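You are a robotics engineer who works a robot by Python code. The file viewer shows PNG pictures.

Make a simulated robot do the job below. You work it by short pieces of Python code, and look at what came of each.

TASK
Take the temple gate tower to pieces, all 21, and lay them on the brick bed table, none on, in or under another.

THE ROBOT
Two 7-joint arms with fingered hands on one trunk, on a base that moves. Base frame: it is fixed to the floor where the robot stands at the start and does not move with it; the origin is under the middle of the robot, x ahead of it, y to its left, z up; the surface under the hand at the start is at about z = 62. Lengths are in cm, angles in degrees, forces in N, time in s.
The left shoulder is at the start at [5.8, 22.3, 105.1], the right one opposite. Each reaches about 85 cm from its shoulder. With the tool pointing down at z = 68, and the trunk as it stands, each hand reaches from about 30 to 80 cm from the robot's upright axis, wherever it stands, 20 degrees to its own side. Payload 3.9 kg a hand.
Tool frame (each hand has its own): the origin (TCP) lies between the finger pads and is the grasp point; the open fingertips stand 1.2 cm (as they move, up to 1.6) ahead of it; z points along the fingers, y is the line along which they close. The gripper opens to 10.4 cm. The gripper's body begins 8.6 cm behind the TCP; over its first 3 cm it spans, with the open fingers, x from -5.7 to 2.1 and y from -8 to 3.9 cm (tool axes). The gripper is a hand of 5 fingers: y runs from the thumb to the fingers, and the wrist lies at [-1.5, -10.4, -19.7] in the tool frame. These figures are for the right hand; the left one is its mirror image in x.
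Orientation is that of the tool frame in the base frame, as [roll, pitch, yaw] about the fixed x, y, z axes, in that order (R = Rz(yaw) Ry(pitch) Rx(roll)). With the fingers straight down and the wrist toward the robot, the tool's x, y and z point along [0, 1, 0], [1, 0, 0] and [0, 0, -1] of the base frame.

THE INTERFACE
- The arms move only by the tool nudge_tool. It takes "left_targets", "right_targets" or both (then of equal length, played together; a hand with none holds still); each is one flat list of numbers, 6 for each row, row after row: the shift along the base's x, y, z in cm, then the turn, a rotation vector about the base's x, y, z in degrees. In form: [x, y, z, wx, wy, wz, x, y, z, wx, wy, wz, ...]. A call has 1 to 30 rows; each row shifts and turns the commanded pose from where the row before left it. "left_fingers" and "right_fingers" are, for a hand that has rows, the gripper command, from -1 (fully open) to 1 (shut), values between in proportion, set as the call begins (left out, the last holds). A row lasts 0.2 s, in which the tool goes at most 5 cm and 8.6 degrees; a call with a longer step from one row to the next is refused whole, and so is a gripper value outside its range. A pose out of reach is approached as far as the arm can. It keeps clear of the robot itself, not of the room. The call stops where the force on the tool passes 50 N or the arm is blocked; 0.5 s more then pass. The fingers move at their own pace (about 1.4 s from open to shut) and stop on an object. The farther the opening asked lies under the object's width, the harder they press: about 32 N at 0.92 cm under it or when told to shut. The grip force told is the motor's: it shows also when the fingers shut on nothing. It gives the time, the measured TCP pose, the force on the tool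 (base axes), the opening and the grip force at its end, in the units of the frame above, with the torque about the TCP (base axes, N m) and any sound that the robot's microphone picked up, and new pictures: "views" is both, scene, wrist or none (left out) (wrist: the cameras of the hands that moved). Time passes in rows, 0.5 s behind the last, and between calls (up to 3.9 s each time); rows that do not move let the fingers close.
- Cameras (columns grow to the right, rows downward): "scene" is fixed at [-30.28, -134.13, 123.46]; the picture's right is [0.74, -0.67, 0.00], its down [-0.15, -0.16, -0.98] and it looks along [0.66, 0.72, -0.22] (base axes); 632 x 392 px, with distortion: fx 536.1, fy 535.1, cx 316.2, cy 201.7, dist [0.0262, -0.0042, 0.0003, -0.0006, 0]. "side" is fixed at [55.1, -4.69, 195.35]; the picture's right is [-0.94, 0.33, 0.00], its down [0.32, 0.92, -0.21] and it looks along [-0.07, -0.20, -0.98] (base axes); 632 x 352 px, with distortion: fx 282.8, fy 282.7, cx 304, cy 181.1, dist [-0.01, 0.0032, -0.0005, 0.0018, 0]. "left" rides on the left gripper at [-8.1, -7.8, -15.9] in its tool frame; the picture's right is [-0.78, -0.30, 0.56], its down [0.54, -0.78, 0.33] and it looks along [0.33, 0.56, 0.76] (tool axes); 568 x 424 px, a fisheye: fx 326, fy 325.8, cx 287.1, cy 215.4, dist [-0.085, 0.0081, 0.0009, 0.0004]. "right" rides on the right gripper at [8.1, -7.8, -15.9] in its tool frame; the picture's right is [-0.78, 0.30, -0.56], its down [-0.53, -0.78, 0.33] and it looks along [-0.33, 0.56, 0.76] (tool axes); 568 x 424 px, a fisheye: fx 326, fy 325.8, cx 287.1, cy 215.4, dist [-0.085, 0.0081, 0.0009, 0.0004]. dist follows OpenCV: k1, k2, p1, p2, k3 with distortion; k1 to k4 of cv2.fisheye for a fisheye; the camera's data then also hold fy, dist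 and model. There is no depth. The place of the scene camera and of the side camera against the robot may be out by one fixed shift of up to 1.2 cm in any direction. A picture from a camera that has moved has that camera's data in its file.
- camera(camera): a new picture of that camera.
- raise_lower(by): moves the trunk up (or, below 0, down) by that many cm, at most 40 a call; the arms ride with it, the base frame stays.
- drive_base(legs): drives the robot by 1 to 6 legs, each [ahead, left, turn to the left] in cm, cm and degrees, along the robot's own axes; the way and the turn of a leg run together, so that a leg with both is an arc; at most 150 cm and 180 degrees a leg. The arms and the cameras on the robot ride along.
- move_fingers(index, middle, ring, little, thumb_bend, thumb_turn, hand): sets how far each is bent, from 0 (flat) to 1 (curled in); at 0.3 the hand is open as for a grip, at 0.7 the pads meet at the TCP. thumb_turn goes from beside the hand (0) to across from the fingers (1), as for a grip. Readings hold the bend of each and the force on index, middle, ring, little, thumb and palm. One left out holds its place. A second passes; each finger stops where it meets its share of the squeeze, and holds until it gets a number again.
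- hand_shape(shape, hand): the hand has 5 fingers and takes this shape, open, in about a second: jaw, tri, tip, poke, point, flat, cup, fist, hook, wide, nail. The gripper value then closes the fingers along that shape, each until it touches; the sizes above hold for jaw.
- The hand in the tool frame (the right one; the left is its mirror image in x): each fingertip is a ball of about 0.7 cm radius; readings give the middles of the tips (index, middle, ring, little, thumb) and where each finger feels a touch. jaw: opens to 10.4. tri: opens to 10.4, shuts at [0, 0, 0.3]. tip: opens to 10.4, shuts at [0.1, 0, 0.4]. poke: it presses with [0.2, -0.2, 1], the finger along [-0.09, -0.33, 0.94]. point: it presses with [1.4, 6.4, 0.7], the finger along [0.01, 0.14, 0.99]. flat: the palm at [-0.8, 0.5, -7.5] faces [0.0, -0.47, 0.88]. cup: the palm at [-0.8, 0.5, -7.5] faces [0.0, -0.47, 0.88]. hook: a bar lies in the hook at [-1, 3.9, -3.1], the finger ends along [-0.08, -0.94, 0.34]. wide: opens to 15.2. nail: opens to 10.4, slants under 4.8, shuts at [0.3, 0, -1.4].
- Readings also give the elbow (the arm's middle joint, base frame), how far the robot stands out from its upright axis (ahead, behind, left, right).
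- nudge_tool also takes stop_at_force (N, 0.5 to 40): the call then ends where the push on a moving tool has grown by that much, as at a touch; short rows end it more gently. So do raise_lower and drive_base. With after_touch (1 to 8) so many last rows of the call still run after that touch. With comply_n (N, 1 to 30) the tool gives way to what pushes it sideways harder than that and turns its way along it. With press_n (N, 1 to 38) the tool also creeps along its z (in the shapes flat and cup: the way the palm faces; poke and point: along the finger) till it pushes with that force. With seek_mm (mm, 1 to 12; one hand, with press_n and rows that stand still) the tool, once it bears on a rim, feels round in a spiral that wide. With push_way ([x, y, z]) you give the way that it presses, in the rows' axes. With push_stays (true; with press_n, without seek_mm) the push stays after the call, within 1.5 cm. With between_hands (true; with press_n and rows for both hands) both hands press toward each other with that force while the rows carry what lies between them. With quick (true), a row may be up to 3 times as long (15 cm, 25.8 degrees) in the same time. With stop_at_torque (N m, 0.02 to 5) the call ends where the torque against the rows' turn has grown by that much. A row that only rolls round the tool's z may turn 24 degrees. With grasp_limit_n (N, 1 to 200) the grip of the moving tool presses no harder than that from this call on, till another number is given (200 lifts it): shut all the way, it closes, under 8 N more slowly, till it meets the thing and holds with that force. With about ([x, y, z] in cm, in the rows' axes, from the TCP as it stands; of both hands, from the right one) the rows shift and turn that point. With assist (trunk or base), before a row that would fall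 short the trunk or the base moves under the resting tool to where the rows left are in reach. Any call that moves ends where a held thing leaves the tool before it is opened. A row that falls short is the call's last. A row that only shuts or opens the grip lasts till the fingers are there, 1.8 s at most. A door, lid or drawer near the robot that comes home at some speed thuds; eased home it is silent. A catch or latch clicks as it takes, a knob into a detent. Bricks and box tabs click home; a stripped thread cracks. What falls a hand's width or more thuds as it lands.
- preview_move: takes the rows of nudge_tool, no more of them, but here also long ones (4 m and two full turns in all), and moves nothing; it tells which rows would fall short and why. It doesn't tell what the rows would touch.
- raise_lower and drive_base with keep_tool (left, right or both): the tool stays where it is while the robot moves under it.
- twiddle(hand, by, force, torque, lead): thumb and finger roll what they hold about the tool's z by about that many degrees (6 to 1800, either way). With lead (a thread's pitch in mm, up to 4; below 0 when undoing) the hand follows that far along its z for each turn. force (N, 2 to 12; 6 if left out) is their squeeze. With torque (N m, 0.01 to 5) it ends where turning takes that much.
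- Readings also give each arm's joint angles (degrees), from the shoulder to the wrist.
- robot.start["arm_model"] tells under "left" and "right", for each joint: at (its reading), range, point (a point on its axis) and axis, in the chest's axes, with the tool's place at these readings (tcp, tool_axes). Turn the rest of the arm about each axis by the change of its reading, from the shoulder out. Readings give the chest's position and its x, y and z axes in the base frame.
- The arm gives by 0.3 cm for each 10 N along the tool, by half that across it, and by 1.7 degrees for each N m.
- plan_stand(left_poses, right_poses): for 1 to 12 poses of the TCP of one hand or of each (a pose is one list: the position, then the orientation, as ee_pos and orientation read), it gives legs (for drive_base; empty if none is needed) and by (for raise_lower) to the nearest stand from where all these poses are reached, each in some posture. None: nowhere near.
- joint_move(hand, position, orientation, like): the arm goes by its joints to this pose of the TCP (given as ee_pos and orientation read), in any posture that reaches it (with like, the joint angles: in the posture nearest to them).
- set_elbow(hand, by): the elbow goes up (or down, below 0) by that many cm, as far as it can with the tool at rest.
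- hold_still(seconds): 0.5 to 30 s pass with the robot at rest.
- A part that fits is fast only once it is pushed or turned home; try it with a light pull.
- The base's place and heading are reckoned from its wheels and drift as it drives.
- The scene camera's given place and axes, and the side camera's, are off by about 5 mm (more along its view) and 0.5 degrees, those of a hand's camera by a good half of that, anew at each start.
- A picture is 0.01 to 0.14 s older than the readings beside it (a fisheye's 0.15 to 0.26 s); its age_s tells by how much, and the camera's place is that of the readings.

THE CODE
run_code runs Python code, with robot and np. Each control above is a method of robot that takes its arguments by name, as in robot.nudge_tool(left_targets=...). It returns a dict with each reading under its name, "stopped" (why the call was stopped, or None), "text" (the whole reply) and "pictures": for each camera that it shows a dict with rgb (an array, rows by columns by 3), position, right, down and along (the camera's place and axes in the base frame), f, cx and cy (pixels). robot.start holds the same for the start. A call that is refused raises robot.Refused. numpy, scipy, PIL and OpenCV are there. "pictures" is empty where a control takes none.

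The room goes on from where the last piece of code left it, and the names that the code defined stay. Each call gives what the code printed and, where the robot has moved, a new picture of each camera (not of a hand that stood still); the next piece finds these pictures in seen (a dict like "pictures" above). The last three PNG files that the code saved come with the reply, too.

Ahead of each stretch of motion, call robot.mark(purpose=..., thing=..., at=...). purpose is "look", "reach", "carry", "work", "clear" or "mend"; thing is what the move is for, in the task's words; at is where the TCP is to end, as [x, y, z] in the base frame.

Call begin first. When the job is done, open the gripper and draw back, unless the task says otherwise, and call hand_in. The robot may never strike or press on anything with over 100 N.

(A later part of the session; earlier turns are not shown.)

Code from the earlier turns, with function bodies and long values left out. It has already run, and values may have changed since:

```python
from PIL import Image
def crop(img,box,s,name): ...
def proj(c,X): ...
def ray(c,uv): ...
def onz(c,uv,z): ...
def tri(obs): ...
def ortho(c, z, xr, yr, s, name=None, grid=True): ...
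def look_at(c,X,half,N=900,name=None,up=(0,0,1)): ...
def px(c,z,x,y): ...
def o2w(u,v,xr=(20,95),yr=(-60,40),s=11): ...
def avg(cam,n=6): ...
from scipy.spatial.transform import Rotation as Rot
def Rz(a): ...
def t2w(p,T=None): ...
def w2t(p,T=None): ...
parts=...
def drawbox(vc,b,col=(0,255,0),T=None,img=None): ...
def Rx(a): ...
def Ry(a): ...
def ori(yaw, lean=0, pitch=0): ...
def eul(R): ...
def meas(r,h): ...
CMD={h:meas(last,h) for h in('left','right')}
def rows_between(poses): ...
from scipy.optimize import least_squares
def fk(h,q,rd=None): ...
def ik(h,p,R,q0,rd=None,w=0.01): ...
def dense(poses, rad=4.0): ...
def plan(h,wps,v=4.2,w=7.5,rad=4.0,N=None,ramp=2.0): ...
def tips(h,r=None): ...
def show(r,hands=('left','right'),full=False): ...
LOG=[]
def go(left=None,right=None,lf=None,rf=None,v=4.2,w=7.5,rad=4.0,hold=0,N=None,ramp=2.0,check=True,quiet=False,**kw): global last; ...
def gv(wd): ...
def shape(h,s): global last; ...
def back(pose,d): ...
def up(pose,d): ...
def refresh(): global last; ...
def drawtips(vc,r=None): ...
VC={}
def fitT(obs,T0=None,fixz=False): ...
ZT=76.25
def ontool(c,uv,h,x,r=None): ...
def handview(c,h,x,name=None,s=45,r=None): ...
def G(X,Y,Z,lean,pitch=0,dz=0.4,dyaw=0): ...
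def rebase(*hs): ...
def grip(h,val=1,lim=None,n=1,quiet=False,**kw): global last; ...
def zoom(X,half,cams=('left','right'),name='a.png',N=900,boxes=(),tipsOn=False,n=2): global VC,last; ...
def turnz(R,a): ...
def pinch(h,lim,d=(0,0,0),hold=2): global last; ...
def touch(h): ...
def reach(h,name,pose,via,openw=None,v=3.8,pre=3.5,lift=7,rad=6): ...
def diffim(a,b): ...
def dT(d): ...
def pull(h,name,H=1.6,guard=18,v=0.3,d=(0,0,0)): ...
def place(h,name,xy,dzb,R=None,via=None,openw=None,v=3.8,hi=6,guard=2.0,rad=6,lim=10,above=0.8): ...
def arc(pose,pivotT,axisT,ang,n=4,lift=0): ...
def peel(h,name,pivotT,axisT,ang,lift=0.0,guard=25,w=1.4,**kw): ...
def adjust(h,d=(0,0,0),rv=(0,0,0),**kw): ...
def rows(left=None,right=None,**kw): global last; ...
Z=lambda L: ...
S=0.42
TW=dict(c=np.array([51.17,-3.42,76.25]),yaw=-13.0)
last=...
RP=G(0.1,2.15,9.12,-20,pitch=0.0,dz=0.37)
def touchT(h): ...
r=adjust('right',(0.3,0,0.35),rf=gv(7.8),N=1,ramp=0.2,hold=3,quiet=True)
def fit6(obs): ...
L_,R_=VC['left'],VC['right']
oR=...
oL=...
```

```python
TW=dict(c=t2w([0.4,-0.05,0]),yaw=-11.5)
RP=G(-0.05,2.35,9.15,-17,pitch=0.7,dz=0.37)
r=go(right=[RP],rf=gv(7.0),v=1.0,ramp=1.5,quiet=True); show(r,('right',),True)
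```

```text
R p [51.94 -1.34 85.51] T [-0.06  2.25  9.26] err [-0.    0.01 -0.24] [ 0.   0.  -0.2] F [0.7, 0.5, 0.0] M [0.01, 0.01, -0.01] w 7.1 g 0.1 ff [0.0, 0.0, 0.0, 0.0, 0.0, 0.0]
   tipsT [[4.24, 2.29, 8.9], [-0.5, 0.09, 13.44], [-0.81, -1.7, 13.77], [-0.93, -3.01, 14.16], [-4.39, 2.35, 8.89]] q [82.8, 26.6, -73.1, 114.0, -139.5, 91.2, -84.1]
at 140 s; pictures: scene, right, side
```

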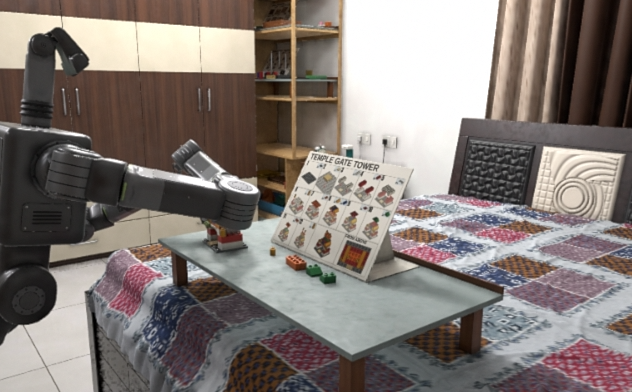

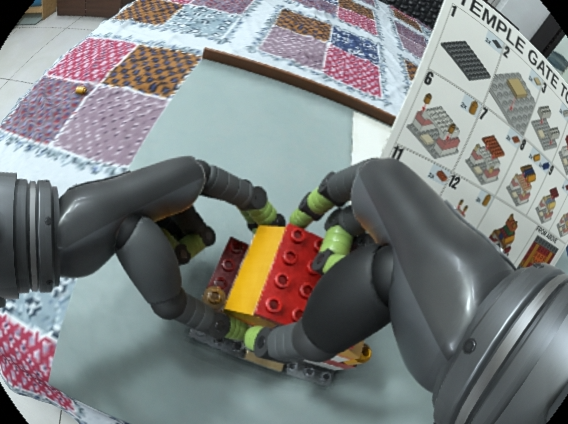

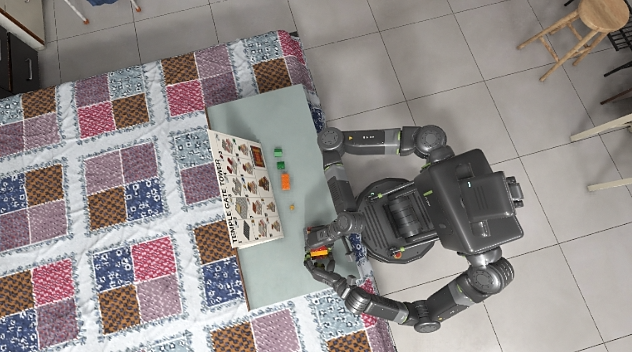

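```python
def brief(r):
    tr=w2t(tips('right',r)); tl=w2t(tips('left',r))
    print('t',r['t'],r.get('heard',''),'FL',r.get('left_mean force'),'FR',r.get('right_mean force'),'MR',r['right_moment'],'ffR',r['right_finger forces'][0],r['right_finger forces'][4],'Ri',tr[0],'Rt',tr[4],'zR',round(r['right_ee_pos'][2]-ZT,2),'Lt',tl[4],'Li',tl[0], r['stopped'] or '')
def step(dl,dr,hold=2,**kw):
    global last
    a={}
    for h,d in(('left',dl),('right',dr)):
        d=list(d)+[0]*(6-len(d)); a[h+'_targets']=[float(x) for x in np.r_[dT(d[:3]),dT(d[3:])]]+[0.]*6*hold
    last=robot.nudge_tool(**a,**kw); LOG.append(last)
    for h in('left','right'):
        row=np.array(a[h+'_targets'][:6]); p,R=CMD[h]
        CMD[h]=meas(last,h) if last['stopped'] else (p+row[:3],Rot.from_rotvec(row[3:],degrees=True).as_matrix()@R)
    brief(last); return last
r=step((0,0,0),(0,-0.1,0.2),hold=4,right_fingers=gv(5.2)); touch('right')
r=step((0,0,-0.8),(0,0,0),hold=3,right_fingers=gv(3.8)); touch('right')
robot.mark(purpose='work',thing='red plate',at=(CMD['right'][0]+[0,0,1.2]).tolist())
for i in range(6):
    r=step((0,0,-0.08),(0,0,0.2))
    z=w2t(tips('right'))[[0,4],2]
    if 'heard' in r or r['stopped'] or z.max()>9.55: break
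touch('right')
zoom(t2w([0,1,7]),7,n=2,boxes=('rplate',))
```

```text
t 141.4  FL [-1.07, -1.58, 6.07] FR [-0.19, 0.81, 0.07] MR [0.0, 0.01, -0.05] ffR 15.0 15.3 Ri [3.64 2.07 9.14] Rt [-3.61  2.17  9.17] zR 9.5 Lt [-3.57  3.21  5.76] Li [3.41 2.54 6.48] 
   touchT [[3.25, 2.06, 9.07], None, None, None, [-2.99, 2.22, 9.24]] t 141.4
t 142.7  FL [-0.59, 1.19, 13.76] FR [0.79, -1.5, -0.22] MR [0.01, 0.07, -0.23] ffR 29.2 30.5 Ri [3.6  2.5  9.14] Rt [-3.51  2.37  9.18] zR 9.43 Lt [-3.47  3.36  5.66] Li [3.53 2.75 6.4 ] stopped in row 4 (left hand): the held thing left the tool; the commanded pose is now the measured one
   touchT [[3.29, 2.56, 9.28], None, None, None, [-2.96, 2.34, 9.13]] t 142.7
t 143.5  FL [0.28, -0.27, 4.34] FR [-0.55, -0.64, -0.04] MR [-0.01, 0.0, -0.18] ffR 29.1 29.9 Ri [3.57 2.54 9.18] Rt [-3.46  2.48  9.26] zR 9.47 Lt [-3.45  3.44  5.77] Li [3.54 2.85 6.52] 
t 144.3  FL [-0.05, 0.19, 6.04] FR [0.11, -0.6, -3.64] MR [-0.03, -0.07, -0.15] ffR 28.2 28.9 Ri [3.54 2.35 9.19] Rt [-3.48  2.29  9.25] zR 9.47 Lt [-3.41  3.42  5.78] Li [3.58 2.83 6.55] 
t 145.0  FL [0.95, 0.31, 7.99] FR [-0.84, -0.28, -6.63] MR [-0.07, -0.05, -0.11] ffR 27.2 29.0 Ri [3.67 2.42 9.45] Rt [-3.4   2.35  9.43] zR 9.72 Lt [-3.37  3.29  5.75] Li [3.59 2.69 6.54] 
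t 145.9  FL [-1.45, -0.92, 10.96] FR [1.35, 0.9, -12.05] MR [0.01, -0.16, 0.23] ffR 29.0 29.0 Ri [3.63 2.11 9.53] Rt [-3.47  2.49  9.56] zR 9.85 Lt [-3.48  3.19  5.64] Li [3.47 2.51 6.44] 
   touchT [[3.35, 2.08, 9.42], None, None, None, [-2.99, 2.5, 9.59]] t 145.9
at 146 s; pictures: scene, right, side, a.png
```

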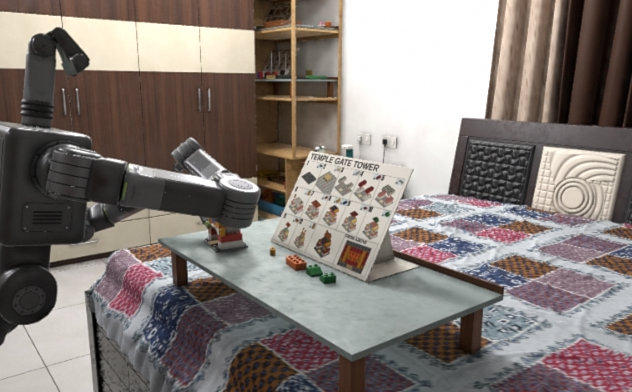

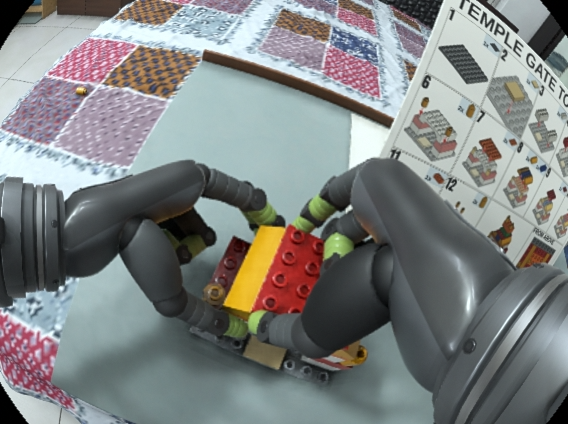

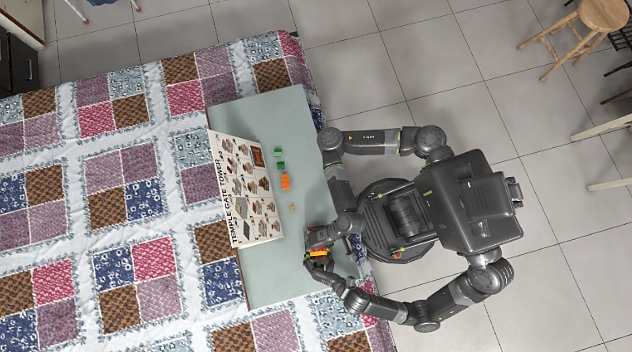

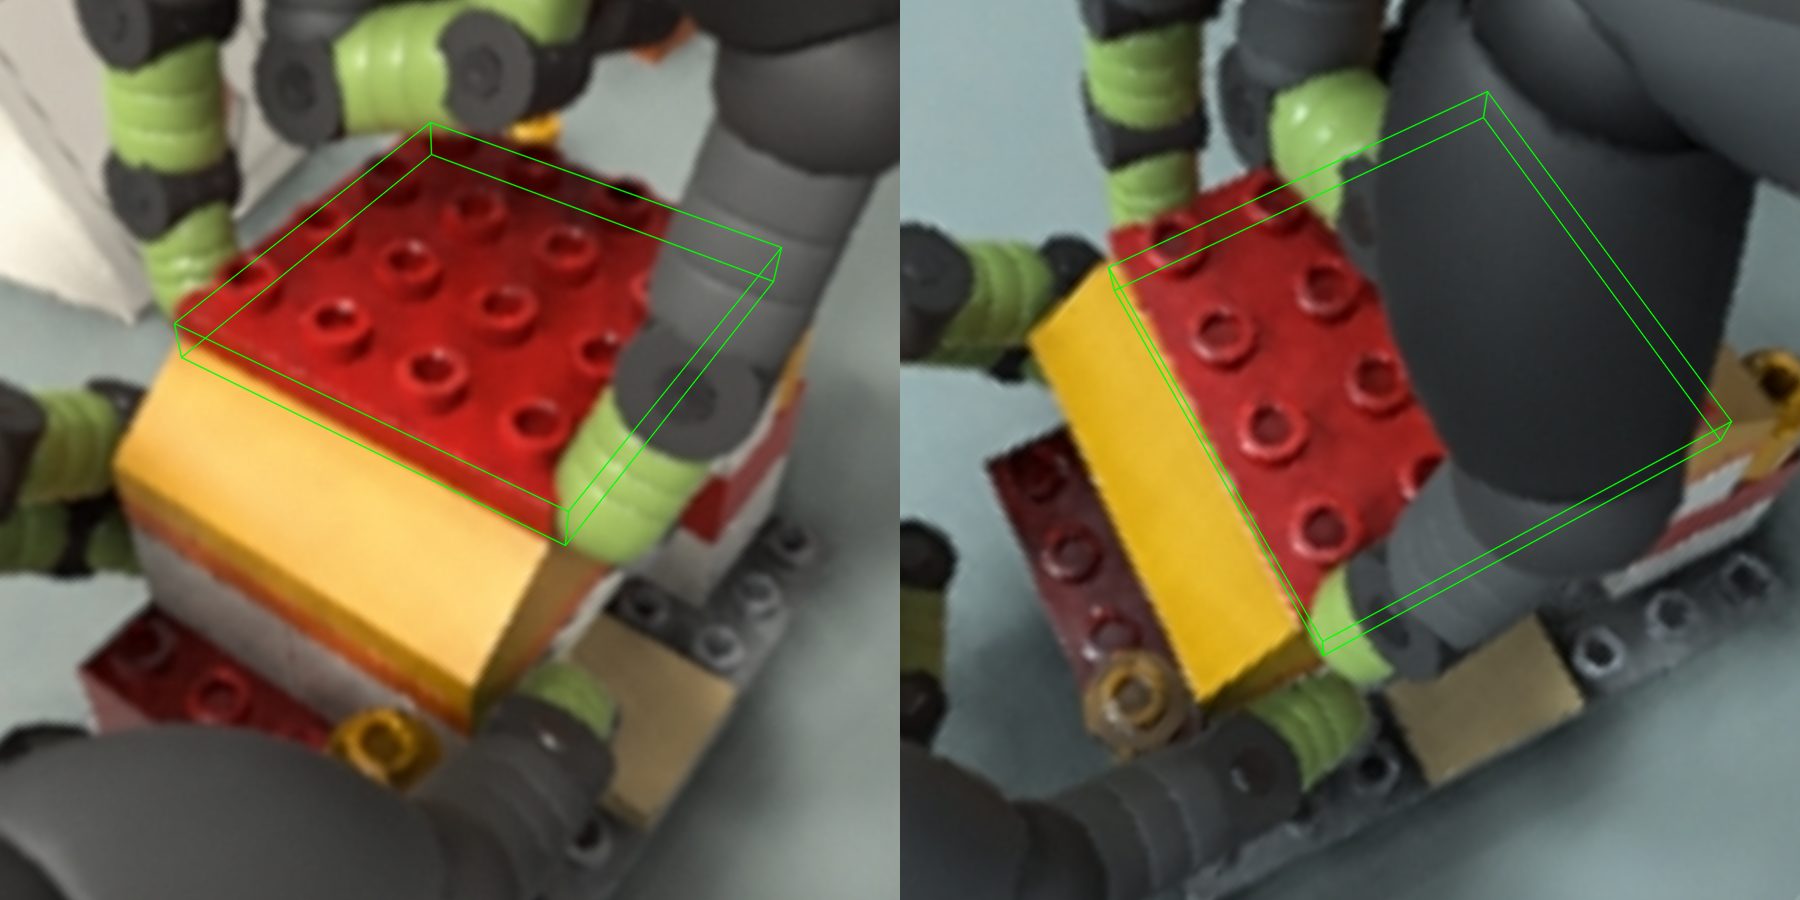

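```python
def strip(frames,name):
    Image.fromarray(np.vstack([np.hstack([f[i] for f in frames]) for i in range(len(frames[0]))])).save(name)
def tipviews(h='right',cam='left',half=2.0,N=450):
    c=avg(cam,2); tp=tips(h); return [look_at(c,tp[i],half,N)['rgb'] for i in(0,4)]
fr=[tipviews()]
for i in range(2):
    r=step((0,0,-0.25),(0,0,0.08)); fr.append(tipviews())
    if 'heard' in r or r['stopped']: break
touch('right'); touch('left'); strip(fr,'a.png')
```

```text
t 146.9  FL [0.59, -1.56, 13.64] FR [-0.26, 0.72, -13.4] MR [0.01, -0.05, 0.15] ffR 28.6 29.4 Ri [3.53 2.11 9.45] Rt [-3.57  2.46  9.46] zR 9.76 Lt [-3.49  3.3   5.76] Li [3.49 2.48 6.5 ] stopped in row 3 (left hand): the held thing left the tool; the commanded pose is now the measured one
   touchT [[3.16, 2.08, 9.47], None, None, None, [-3.22, 2.45, 9.55]] t 146.9
   touchT [[3.26, 2.45, 6.42], [3.27, 3.48, 5.04], None, None, [-3.08, 3.24, 5.77]] t 146.9
at 147 s; pictures: scene, side, a.png
```

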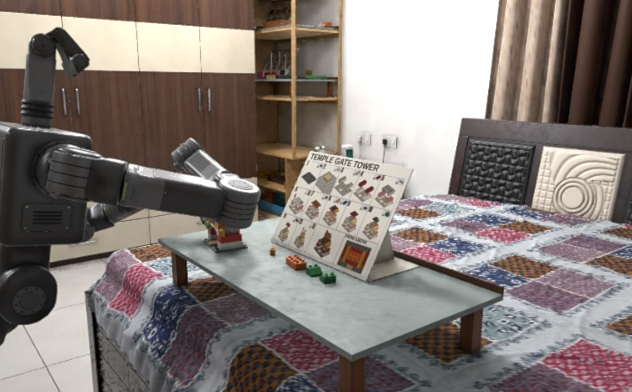

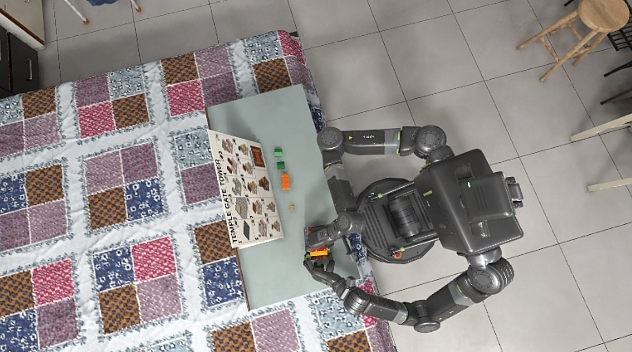

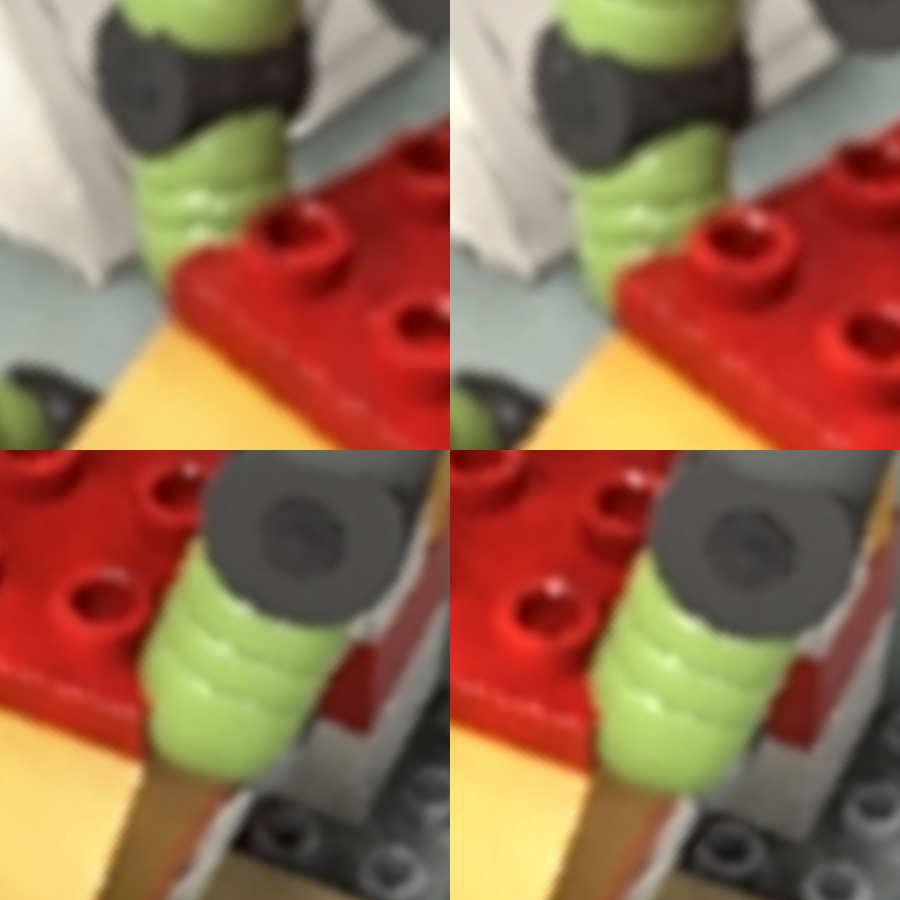

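```python
robot.mark(purpose='mend',thing='temple gate tower (hold it)',at=(CMD['left'][0]+[0,0,0.5]).tolist())
r=step((0,0,0.15),(0,0,-0.25),hold=1)
r=step((0,0,0),(0,0,0),hold=2,left_fingers=gv(6.9))
tl=w2t(tips('left'))
r=step((0,3.2-tl[4][1],6.25-tl[4][2]),(0,0,0),hold=1); show(r,full=True)
```

```text
t 148.2  FL None FR None MR [0.02, -0.03, -0.1] ffR 30.5 29.1 Ri [3.52 2.32 9.2 ] Rt [-3.47  2.37  9.28] zR 9.57 Lt [-3.34  3.49  5.71] Li [3.57 2.79 6.31] 
t 150.1  FL [-0.06, -0.42, 0.33] FR [0.27, 0.87, 0.01] MR [0.02, 0.12, -0.05] ffR 29.8 29.9 Ri [3.52 2.27 9.15] Rt [-3.51  2.21  9.18] zR 9.53 Lt [-4.16  3.46  5.63] Li [4.19 2.68 6.4 ] 
t 151.1  FL None FR None MR [0.0, 0.13, -0.03] ffR 30.2 30.2 Ri [3.51 2.27 9.16] Rt [-3.47  2.1   9.22] zR 9.55 Lt [-4.18  3.2   6.33] Li [4.17 2.42 7.1 ] 
L p [52.35 -0.25 82.77] T [0.13 3.4  6.52] err [ 0.19  0.21 -0.14] [ 0.2 -0.2  0.2] F [0.2, 0.6, 0.1] M [0.02, 0.01, 0.01] w 6.74 g 0.1 ff [0.0, 0.0, 0.1, 0.0, 0.1, 0.1]
   tipsT [[4.17, 2.42, 7.1], [4.32, 3.51, 5.62], [-0.48, 9.55, 7.48], [-0.72, 10.65, 6.83], [-4.18, 3.2, 6.33]] q [41.2, 25.0, -31.1, 103.9, 64.8, -55.7, 43.7]
R p [51.81 -1.43 85.8 ] T [-0.17  2.14  9.55] err [ 0.01 -0.06  0.04] [ 0.1  0.6 -0.2] F [0.4, 0.8, -0.3] M [0.0, 0.13, -0.03] w 4.77 g 31.9 ff [30.2, 0.0, 0.0, 0.1, 30.2, 0.0]
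   tipsT [[3.51, 2.27, 9.16], [-0.53, -0.38, 14.77], [-0.55, -2.16, 15.07], [-0.85, -3.41, 15.22], [-3.47, 2.1, 9.22]] q [83.3, 26.6, -72.8, 114.1, -138.4, 91.7, -84.3]
at 151 s; pictures: scene, left, side
```

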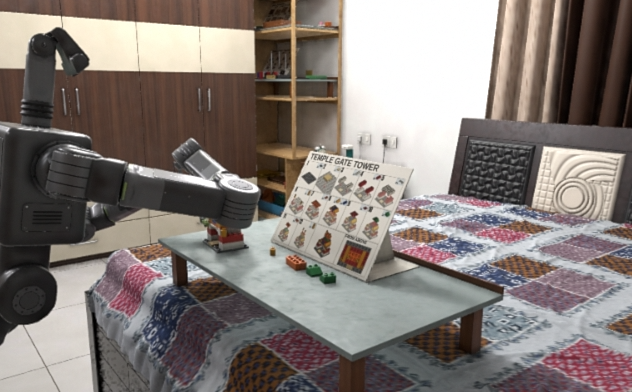

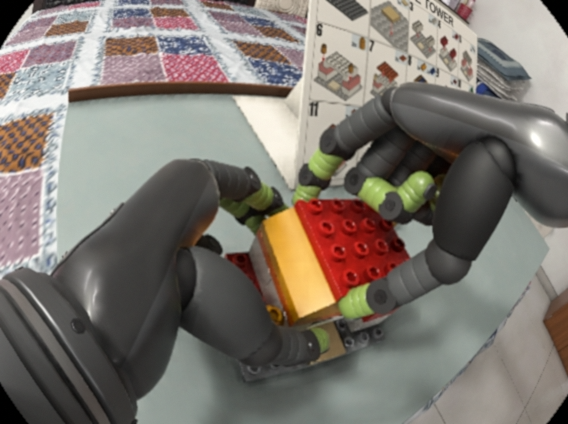

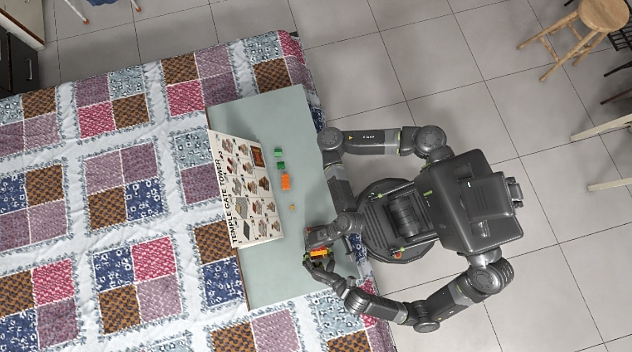

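```python
r=step((-0.1,0.05,-0.2),(0,0,0),hold=6,left_fingers=1); touch('left')
robot.mark(purpose='work',thing='red plate',at=(CMD['right'][0]+[0,0,1.2]).tolist())
fr=[tipviews()]
for dl,dr in((-0.8,0.5),(-0.25,0.15),(-0.15,0.15)):
    r=step((0,0,dl),(0,0,dr)); fr.append(tipviews())
    if 'heard' in r or r['stopped']: break
touch('right'); touch('left'); strip(fr,'a.png')
```

```text
t 152.7  FL [0.07, -0.08, 0.39] FR [-0.4, 0.48, 0.38] MR [0.05, 0.12, 0.02] ffR 30.2 30.1 Ri [3.51 2.23 9.21] Rt [-3.47  2.05  9.25] zR 9.59 Lt [-3.47  3.26  6.19] Li [3.7  2.64 6.83] 
   touchT [[3.32, 2.49, 6.88], [3.25, 3.51, 5.41], None, None, [-3.1, 3.26, 6.15]] t 152.7
t 153.4  FL [-0.59, 0.11, 11.36] FR [-0.35, -0.71, -5.58] MR [0.03, 0.15, 0.01] ffR 29.5 30.0 Ri [3.57 2.23 9.35] Rt [-3.41  2.05  9.41] zR 9.74 Lt [-3.49  3.06  6.08] Li [3.7  2.45 6.69] 
t 154.5  FL [-1.45, 1.02, 14.23] FR [0.6, -0.12, -9.95] MR [0.06, 0.21, 0.08] ffR 30.6 28.5 Ri [3.5  2.32 9.32] Rt [-3.49  2.13  9.38] zR 9.71 Lt [-3.42  2.95  6.27] Li [3.69 2.47 6.83] 
t 155.2  FL [-1.99, 1.23, 16.76] FR [1.59, -1.33, -14.47] MR [-0.01, 0.12, 0.04] ffR 30.0 28.2 Ri [3.55 2.39 9.52] Rt [-3.43  2.21  9.56] zR 9.9 Lt [-3.4   3.    6.24] Li [3.7  2.43 6.96] 
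   touchT [[3.43, 2.35, 9.53], None, None, None, [-3.06, 2.27, 9.52]] t 155.2
   touchT [[3.3, 2.47, 6.96], [3.33, 3.39, 5.44], None, None, [-3.08, 3.07, 6.23]] t 155.2
at 155 s; pictures: scene, left, side, a.png
```

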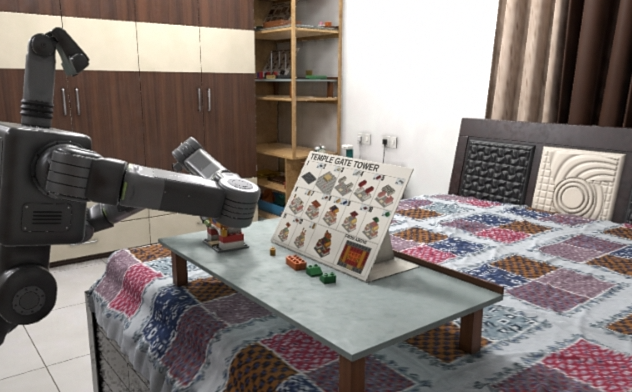

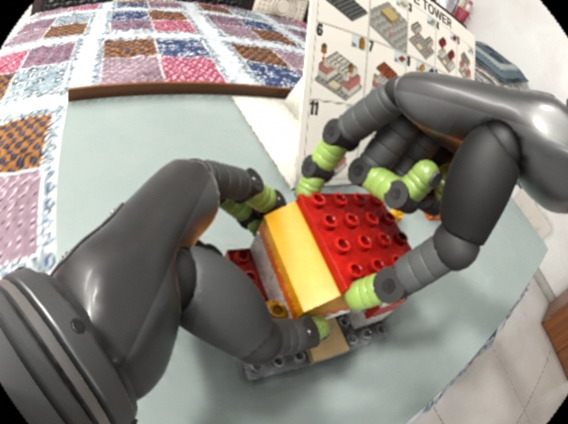

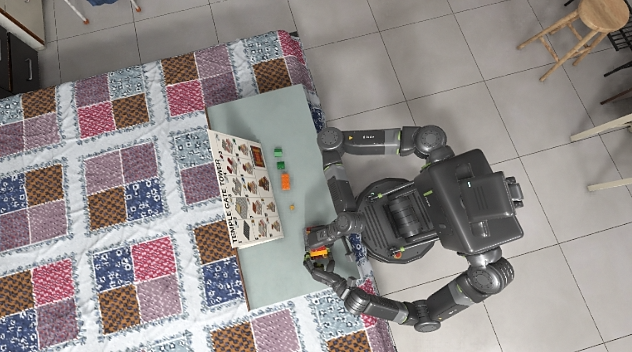

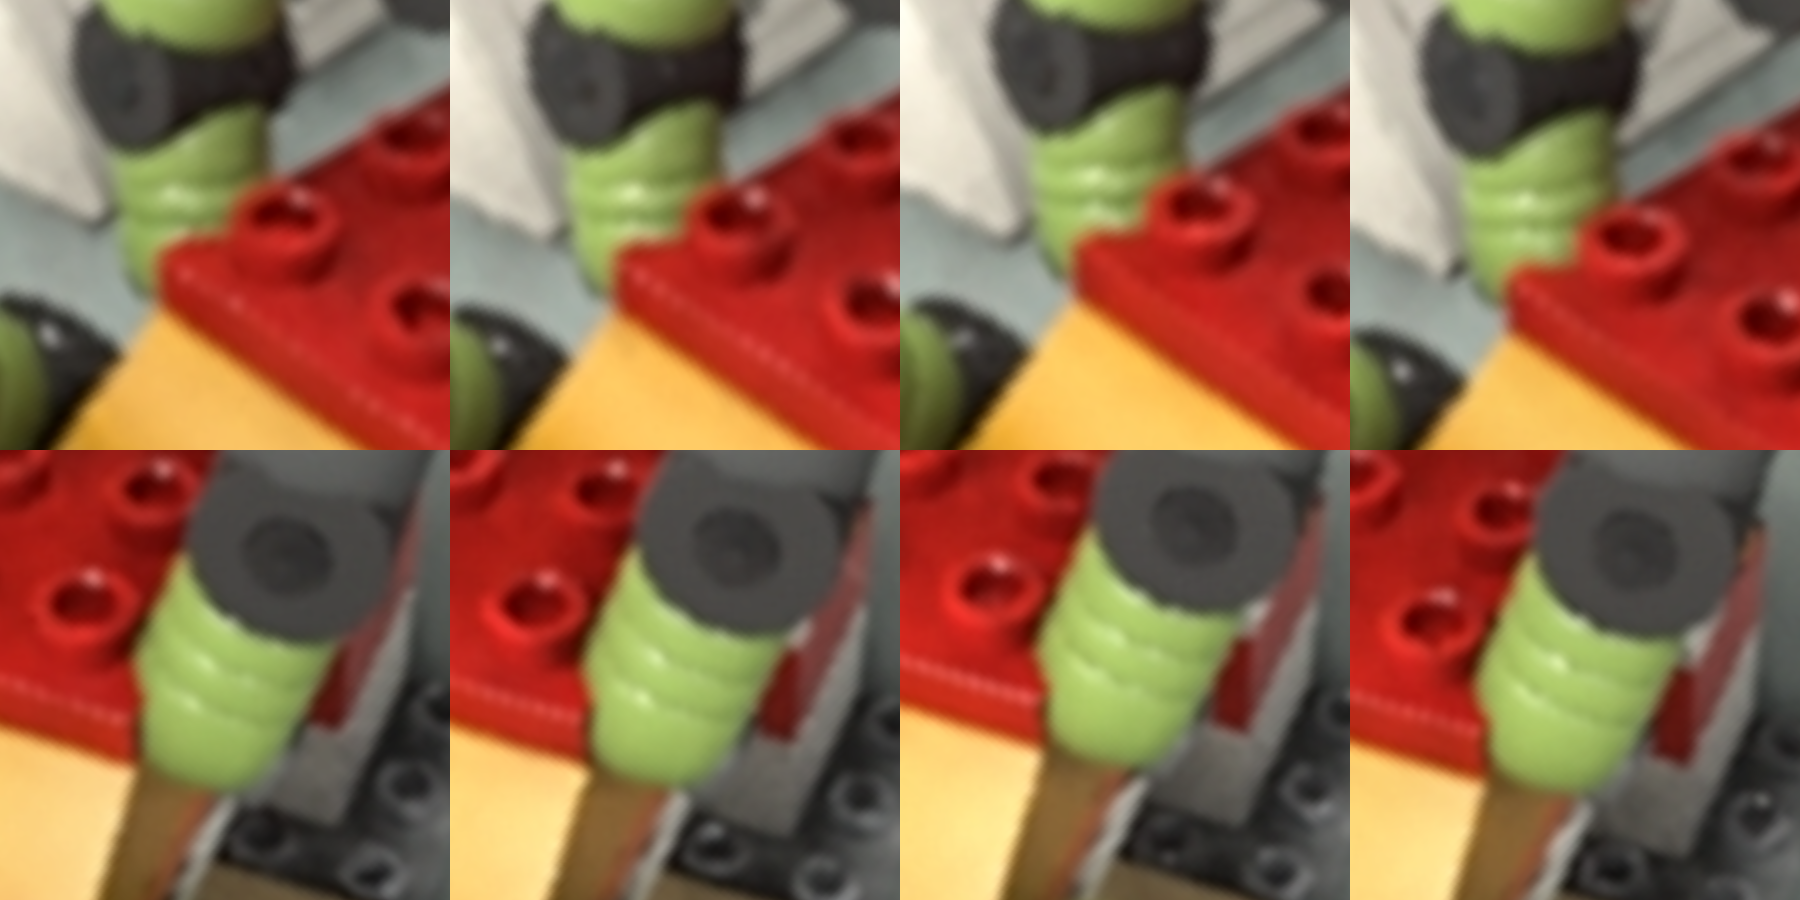

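```python
fr=[tipviews()]
for dl,dr in((-0.12,0.12),(-0.1,0.1)):
    r=step((0,0,dl),(0,0,dr)); fr.append(tipviews())
    if 'heard' in r or r['stopped']: break
touch('right'); touch('left'); strip(fr,'a.png')
```

```text
t 155.9  FL [-3.05, 3.44, 18.2] FR [2.52, -2.74, -15.83] MR [0.02, 0.09, 0.09] ffR 30.8 27.7 Ri [3.47 2.32 9.58] Rt [-3.51  2.14  9.62] zR 9.96 Lt [-3.65  3.19  6.12] Li [3.6  2.66 6.65] 
t 156.6  FL [-2.18, 2.51, 18.38] FR [3.0, -2.46, -15.87] MR [-0.01, 0.05, 0.07] ffR 30.7 27.2 Ri [3.54 2.2  9.66] Rt [-3.44  2.02  9.7 ] zR 10.04 Lt [-3.49  3.01  6.23] Li [3.6  2.54 6.71] 
   touchT [[3.32, 2.17, 9.7], None, None, None, [-3.11, 2.0, 9.7]] t 156.6
   touchT [[3.32, 2.51, 6.79], [3.22, 3.46, 5.47], None, None, [-3.02, 3.1, 6.11]] t 156.6
at 157 s; pictures: scene, side, a.png
```

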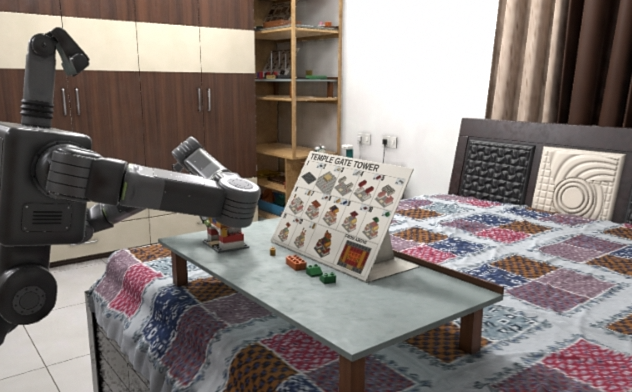

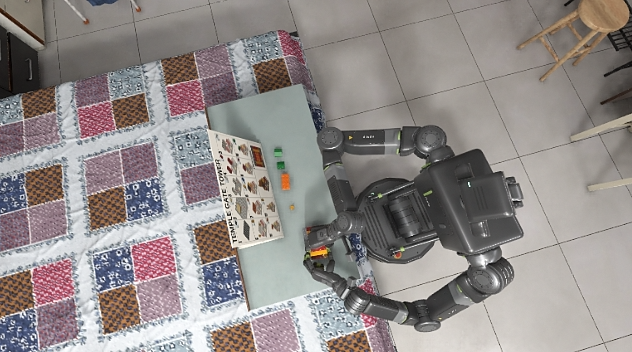

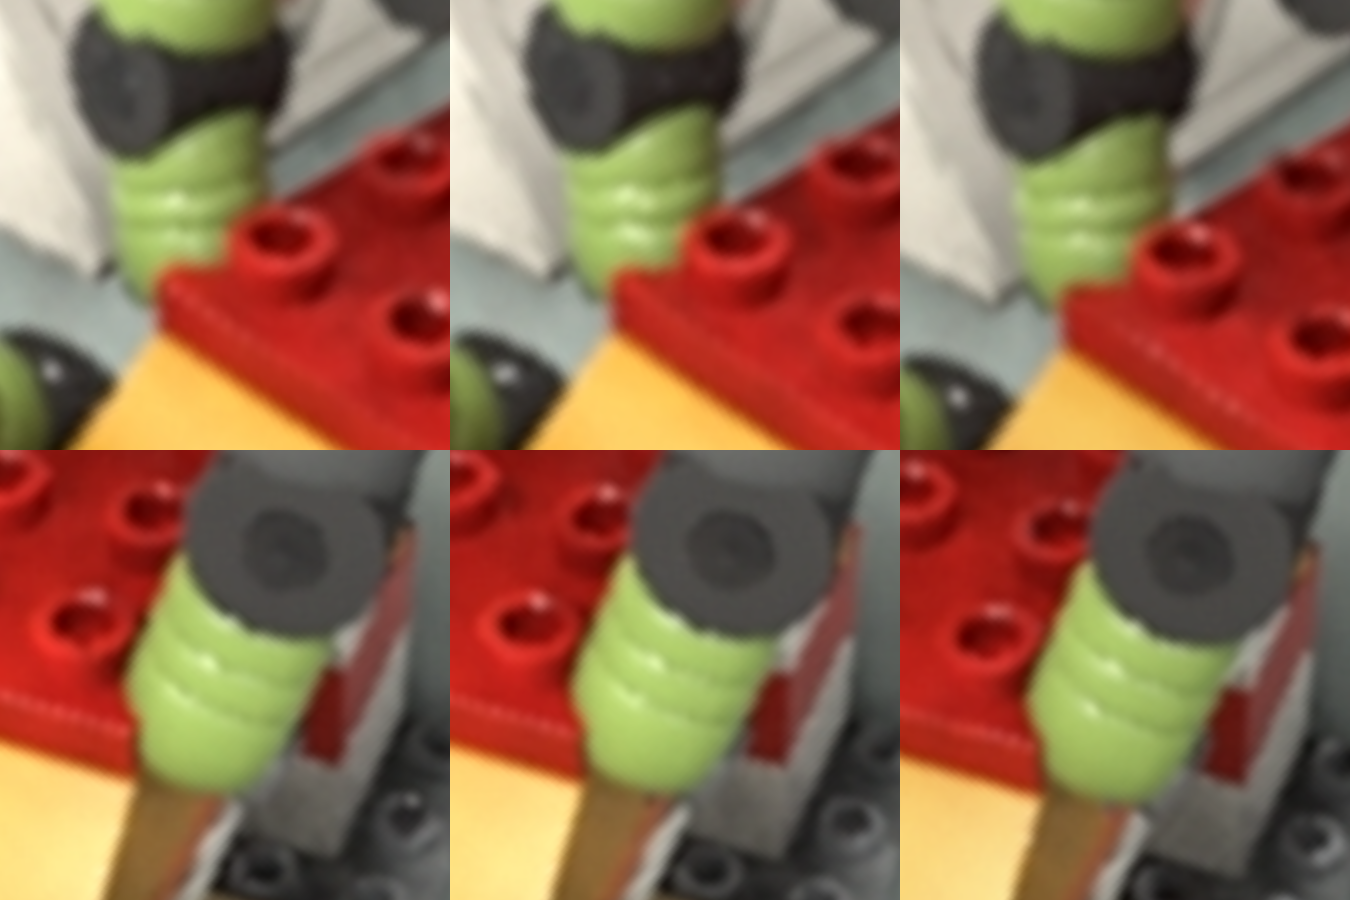

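```python
print(parts.keys())
zoom(t2w([0,0,6]),9,cams=('left','right'),name='a.png',N=900)
zoom(t2w([0,0,6]),12,cams=('scene','side'),name='b.png',N=700)
Image.fromarray(np.hstack([avg('left',1)['rgb'],avg('right',1)['rgb']]).astype(np.uint8)).save('c.png')
```

```text
dict_keys(['base', 'tile', 'wL', 'wR', 'rL', 'rR', 'arch', 'lampL', 'lampR', 'oplate', 'blue', 'rplate', 'green', 'orange', 'finL', 'finR'])
at 157 s; pictures: a.png, b.png, c.png
```

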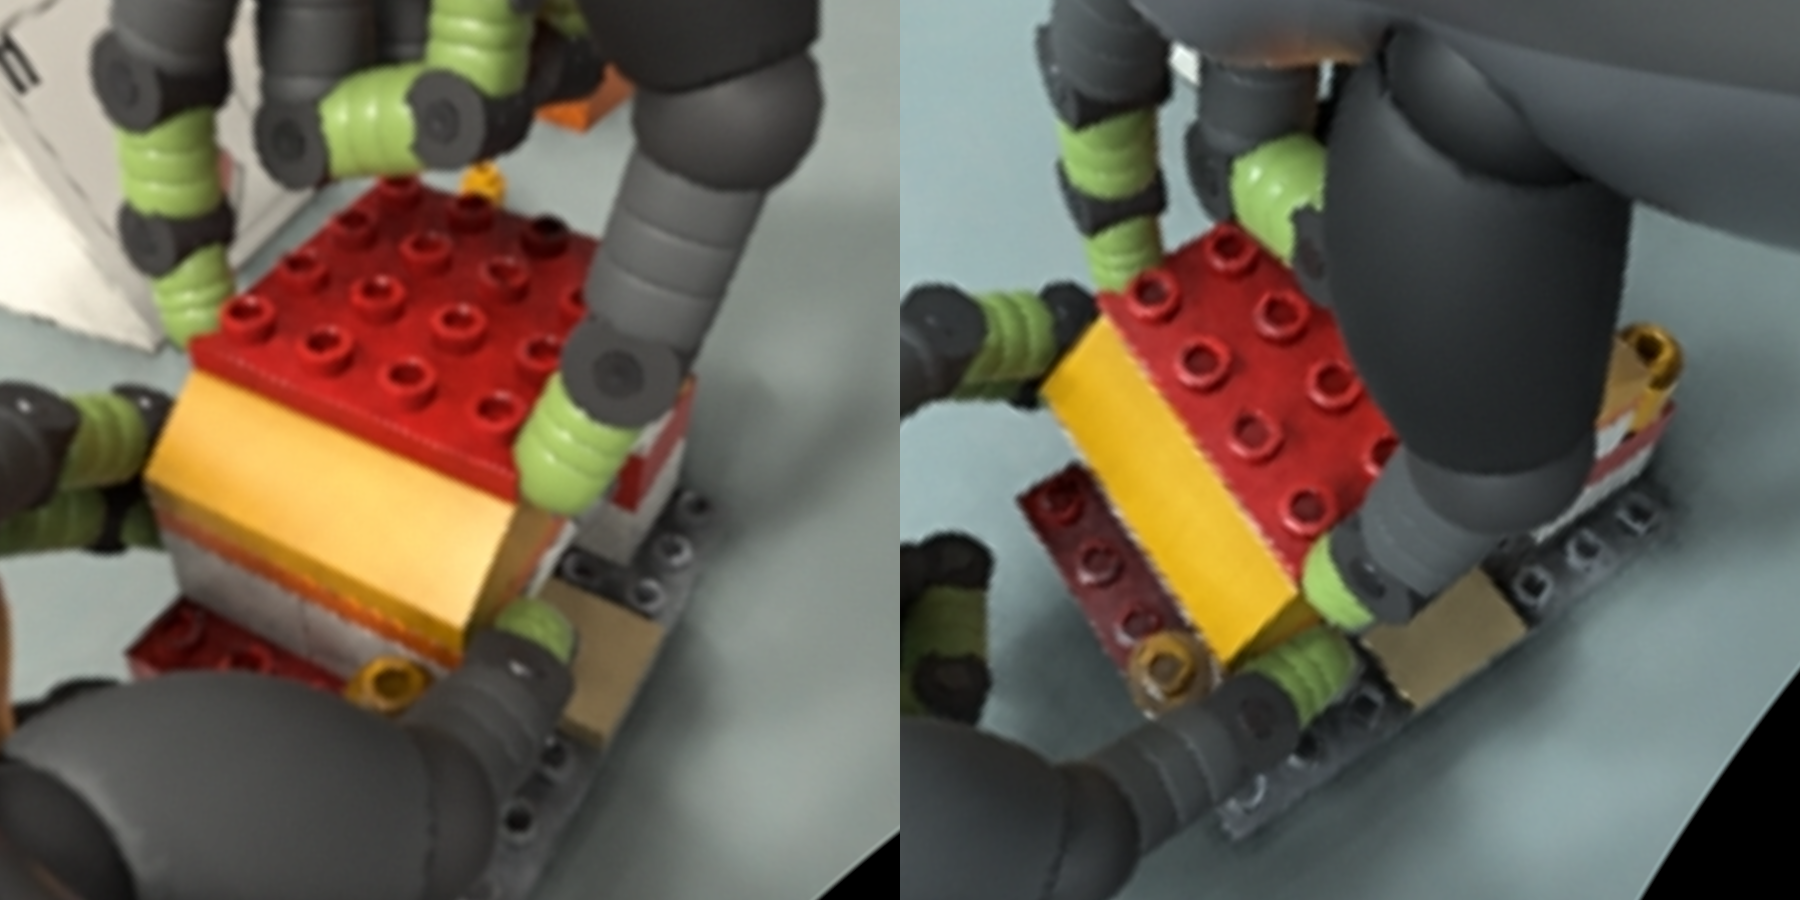

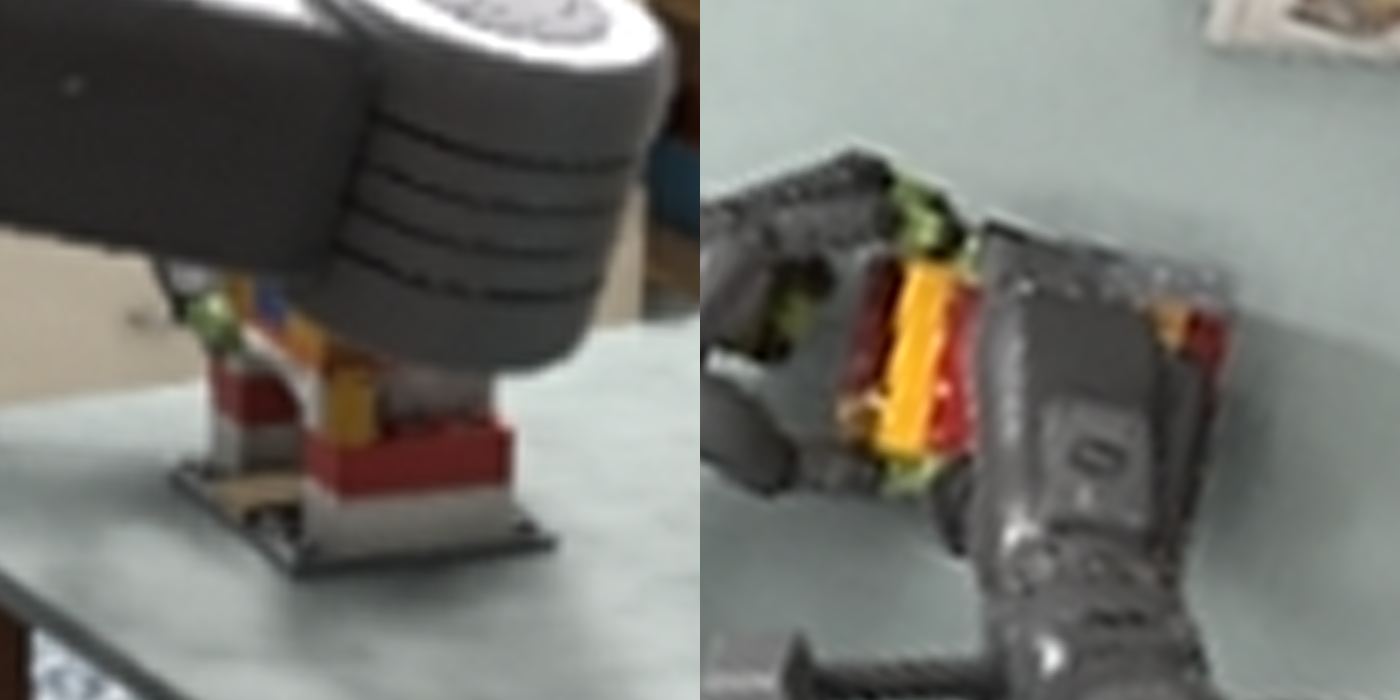

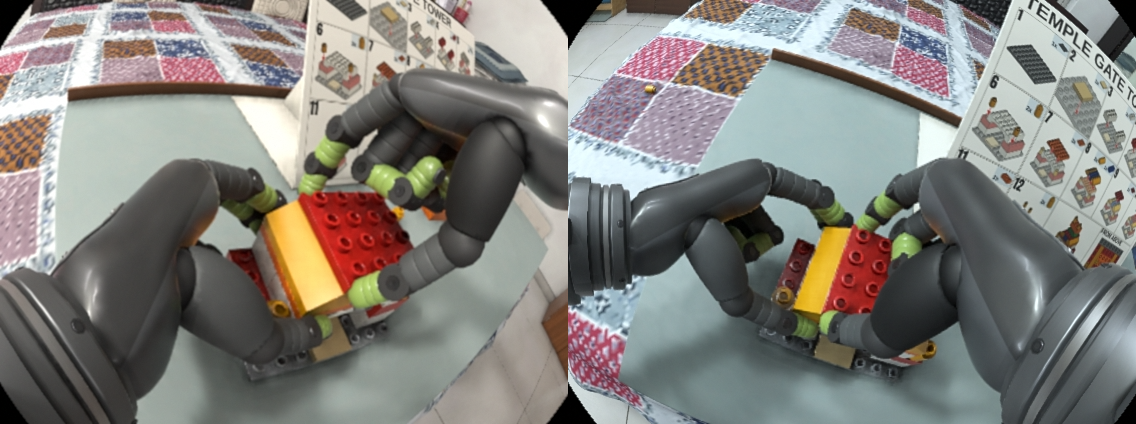

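```python
for i,r in enumerate(LOG[:23]):
    print(i,r['t'],r.get('heard',''),'|',r['right_shape'],np.round(w2t(r['right_ee_pos']),1),np.round(r['right_orientation'],0),'F',r.get('right_mean force',r['right_wrist_force']),'g',r['right_gripper_force'],'|L',r.get('left_mean force',r['left_wrist_force']),r['left_gripper_force'],(r['stopped'] or '')[:60])
for i in (20,21,30,64,69): print(i, LOG[i]['text'][:400].replace('\n',' | '), LOG[i]['stopped'])
```

```text
0 5.5  | tip [-1.8 -2.6 21.5] [180. -20.  75.] F [0.6, 0.3, 0.5] g 0.1 |L [0.0, 0.1, 0.4] 0.1 
1 7.6  | tip [-1.8 -2.2 14.9] [180. -22.  74.] F [-0.1, -0.7, 0.6] g 0.1 |L [0.0, 0.3, -0.9] 0.1 
2 9.4  | tip [-1.7 -2.3 14.9] [180. -22.  74.] F [-0.13, 0.0, -0.01] g 0.0 |L [0.12, -0.06, 0.15] 13.2 
3 14.6 pop | tip [-1.7 -2.4 15.1] [180. -22.  74.] F [-0.35, 0.03, 2.32] g 14.1 |L [0.51, 0.23, 0.12] 25.3 
4 17.8  | tip [-1.8 -2.3 16.9] [180. -22.  74.] F [1.0, -0.1, -0.5] g 13.5 |L [-0.4, -0.2, -0.1] 25.5 
5 20.8  | tip [  7.9 -16.    1.8] [180. -22.  74.] F [-0.4, 0.1, -0.5] g 13.9 |L [0.8, -0.5, -0.3] 24.9 
6 22.0  | tip [  7.9 -16.1   1.6] [180. -22.  74.] F [-0.2, 0.6, 1.5] g 14.1 |L [0.0, -0.1, -0.1] 25.4 stopped in row 4 (right hand): the force on the tool changed
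7 23.6  | tip [  7.9 -16.1   1.6] [180. -22.  74.] F [0.24, 0.09, 0.2] g 0.0 |L [0.32, -0.08, -0.12] 25.3 
8 27.3  | tip [-1.3  2.3 15.5] [-180.  -25.   74.] F [-0.5, 0.4, 0.2] g 0.1 |L [0.1, 1.2, -0.6] 24.7 
9 28.8  | tip [-1.2  2.4 15.3] [-180.  -25.   74.] F [0.11, -0.26, 0.34] g 14.2 |L [0.12, -0.15, 0.25] 24.5 
10 30.6 pop | tip [-1.2  2.3 16.8] [-180.  -25.   74.] F [-0.1, -0.1, -0.1] g 14.4 |L [0.7, 0.3, 1.3] 25.2 
11 33.4 thud | tip [  8.8 -21.1   5. ] [-180.  -25.   74.] F [0.8, 0.4, 0.0] g 6.6 |L [-0.6, 0.8, 0.9] 25.4 stopped in row 12 (right hand): the held thing left the tool
12 37.0  | tip [-0.6  0.1 13. ] [-180.  -22.   74.] F [0.3, -0.2, -0.1] g 0.0 |L [0.9, -0.1, -0.4] 24.7 
13 39.8  | tip [-0.5  0.1 13. ] [-180.  -22.   74.] F [-0.45, -0.41, 0.06] g 21.8 |L [0.6, 0.27, 0.26] 25.5 
14 41.3 pop, pop | tip [-0.7  0.  13.3] [-180.  -22.   74.] F [-0.5, -0.8, -1.7] g 21.6 |L [0.3, 0.3, 0.6] 25.3 stopped in row 5 (right hand): the force on the tool changed
15 42.9  | tip [-0.8 -0.  15.8] [-180.  -22.   75.] F [-0.2, 0.7, -0.8] g 10.2 |L [0.7, -1.4, -2.0] 24.5 
16 46.3  | tip [  9.4 -27.1   2. ] [-180.  -22.   75.] F [0.7, 0.0, -0.7] g 10.1 |L [-0.7, -0.2, -0.3] 25.4 
17 48.1  | tip [  9.6 -27.2   1.6] [-180.  -22.   75.] F [-0.6, 0.1, 1.2] g 9.8 |L [0.2, -0.6, -2.0] 24.6 stopped in row 6 (right hand): the force on the tool changed
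18 49.8  | tip [  9.6 -27.2   1.5] [-179.  -22.   75.] F [0.1, 0.04, 0.42] g 0.1 |L [0.07, -0.09, -1.72] 25.1 
19 52.9  | tip [-0.6 -0.9 11.5] [-180.  -22.   75.] F [0.0, 0.4, -0.5] g 0.1 |L [-0.3, -0.3, -1.1] 25.3 
20 54.8  | tip [-0.5 -1.3 11.3] [-180.  -22.   75.] F [-0.81, -0.26, 1.09] g 10.8 |L [0.69, 0.22, -2.58] 25.0 
21 57.2 pop | tip [-0.8 -1.4 13.2] [-180.  -22.   75.] F [0.1, 0.6, 0.1] g 18.2 |L [0.0, 0.7, -0.8] 25.2 
22 61.0  | tip [ 10.6 -34.8   2.5] [180. -22.  74.] F [0.3, -0.1, -0.2] g 10.0 |L [0.2, -0.6, -2.3] 24.9 
20 t: 54.8 | left_ee_pos: [51.41, -1.98, 84.15] | left_orientation: [179.6, 50.4, 74.6] | left_wrist_force: [1.1, 0.0, -2.3] | left_mean force: [0.69, 0.22, -2.58] | left_moment: [0.02, -0.02, 0.0] | left_grip_width: 5.1 | left_gripper_force: 25.0 | left_shape: tri | left_bend: [0.49, 0.5, 1.0, 1.0, 0.52, 1.0] | left_finger forces: [13.0, 11.3, 0.1, 0.1, 23.3, 0.0] | left_fingertips: [[-0.76, 3.37, 0.41], [0.86, 3.24, 0.3 None
21 t: 57.2 | left_ee_pos: [51.39, -1.99, 84.19] | left_orientation: [179.7, 50.4, 74.8] | left_wrist_force: [0.0, 0.7, -0.8] | left_moment: [0.02, 0.0, 0.0] | left_grip_width: 5.08 | left_gripper_force: 25.2 | left_shape: tri | left_bend: [0.49, 0.5, 1.0, 1.0, 0.52, 1.0] | left_finger forces: [12.8, 12.0, 0.0, 0.0, 24.8, 0.1] | left_fingertips: [[-0.76, 3.37, 0.41], [0.86, 3.24, 0.36], [2.42, -0.39, -6.64], [3.74, -0.62 None
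30 t: 77.5 | left_ee_pos: [51.36, -1.87, 84.18] | left_orientation: [179.7, 50.4, 74.7] | left_wrist_force: [-0.5, -0.5, -2.1] | left_moment: [0.01, 0.04, -0.01] | left_grip_width: 5.07 | left_gripper_force: 25.2 | left_shape: tri | left_bend: [0.49, 0.5, 1.0, 1.0, 0.52, 1.0] | left_finger forces: [12.7, 11.8, 0.1, 0.1, 24.5, 0.0] | left_fingertips: [[-0.78, 3.42, 0.39], [0.86, 3.24, 0.36], [2.42, -0.39, -6.64], [3.74,  None
64 t: 142.7 | left_ee_pos: [52.31, -0.05, 82.05] | left_orientation: [179.7, 56.7, 77.7] | left_wrist_force: [-0.5, 0.1, 4.8] | left_mean force: [-0.59, 1.19, 13.76] | left_moment: [0.08, 0.29, 0.23] | left_grip_width: 4.83 | left_gripper_force: 32.0 | left_shape: tri | left_bend: [0.48, 0.48, 1.0, 1.0, 0.55, 1.0] | left_finger forces: [15.7, 15.5, 0.1, 0.1, 31.1, 0.1] | left_fingertips: [[-0.94, 3.49, 0.35], [0.77, 3.56, stopped in row 4 (left hand): the held thing left the tool; the commanded pose is now the measured one
69 t: 146.9 | left_ee_pos: [52.21, -0.21, 82.14] | left_orientation: [179.2, 57.3, 76.3] | left_wrist_force: [1.0, -0.9, 4.1] | left_mean force: [0.59, -1.56, 13.64] | left_moment: [0.05, 0.11, -0.12] | left_grip_width: 4.85 | left_gripper_force: 32.3 | left_shape: tri | left_bend: [0.48, 0.47, 1.0, 1.0, 0.55, 1.0] | left_finger forces: [16.1, 15.4, 0.0, 0.1, 30.1, 0.1] | left_fingertips: [[-0.94, 3.54, 0.39], [0.9, 3.73, stopped in row 3 (left hand): the held thing left the tool; the commanded pose is now the measured one
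at 157 s; pictures: none, as the robot has not moved
```

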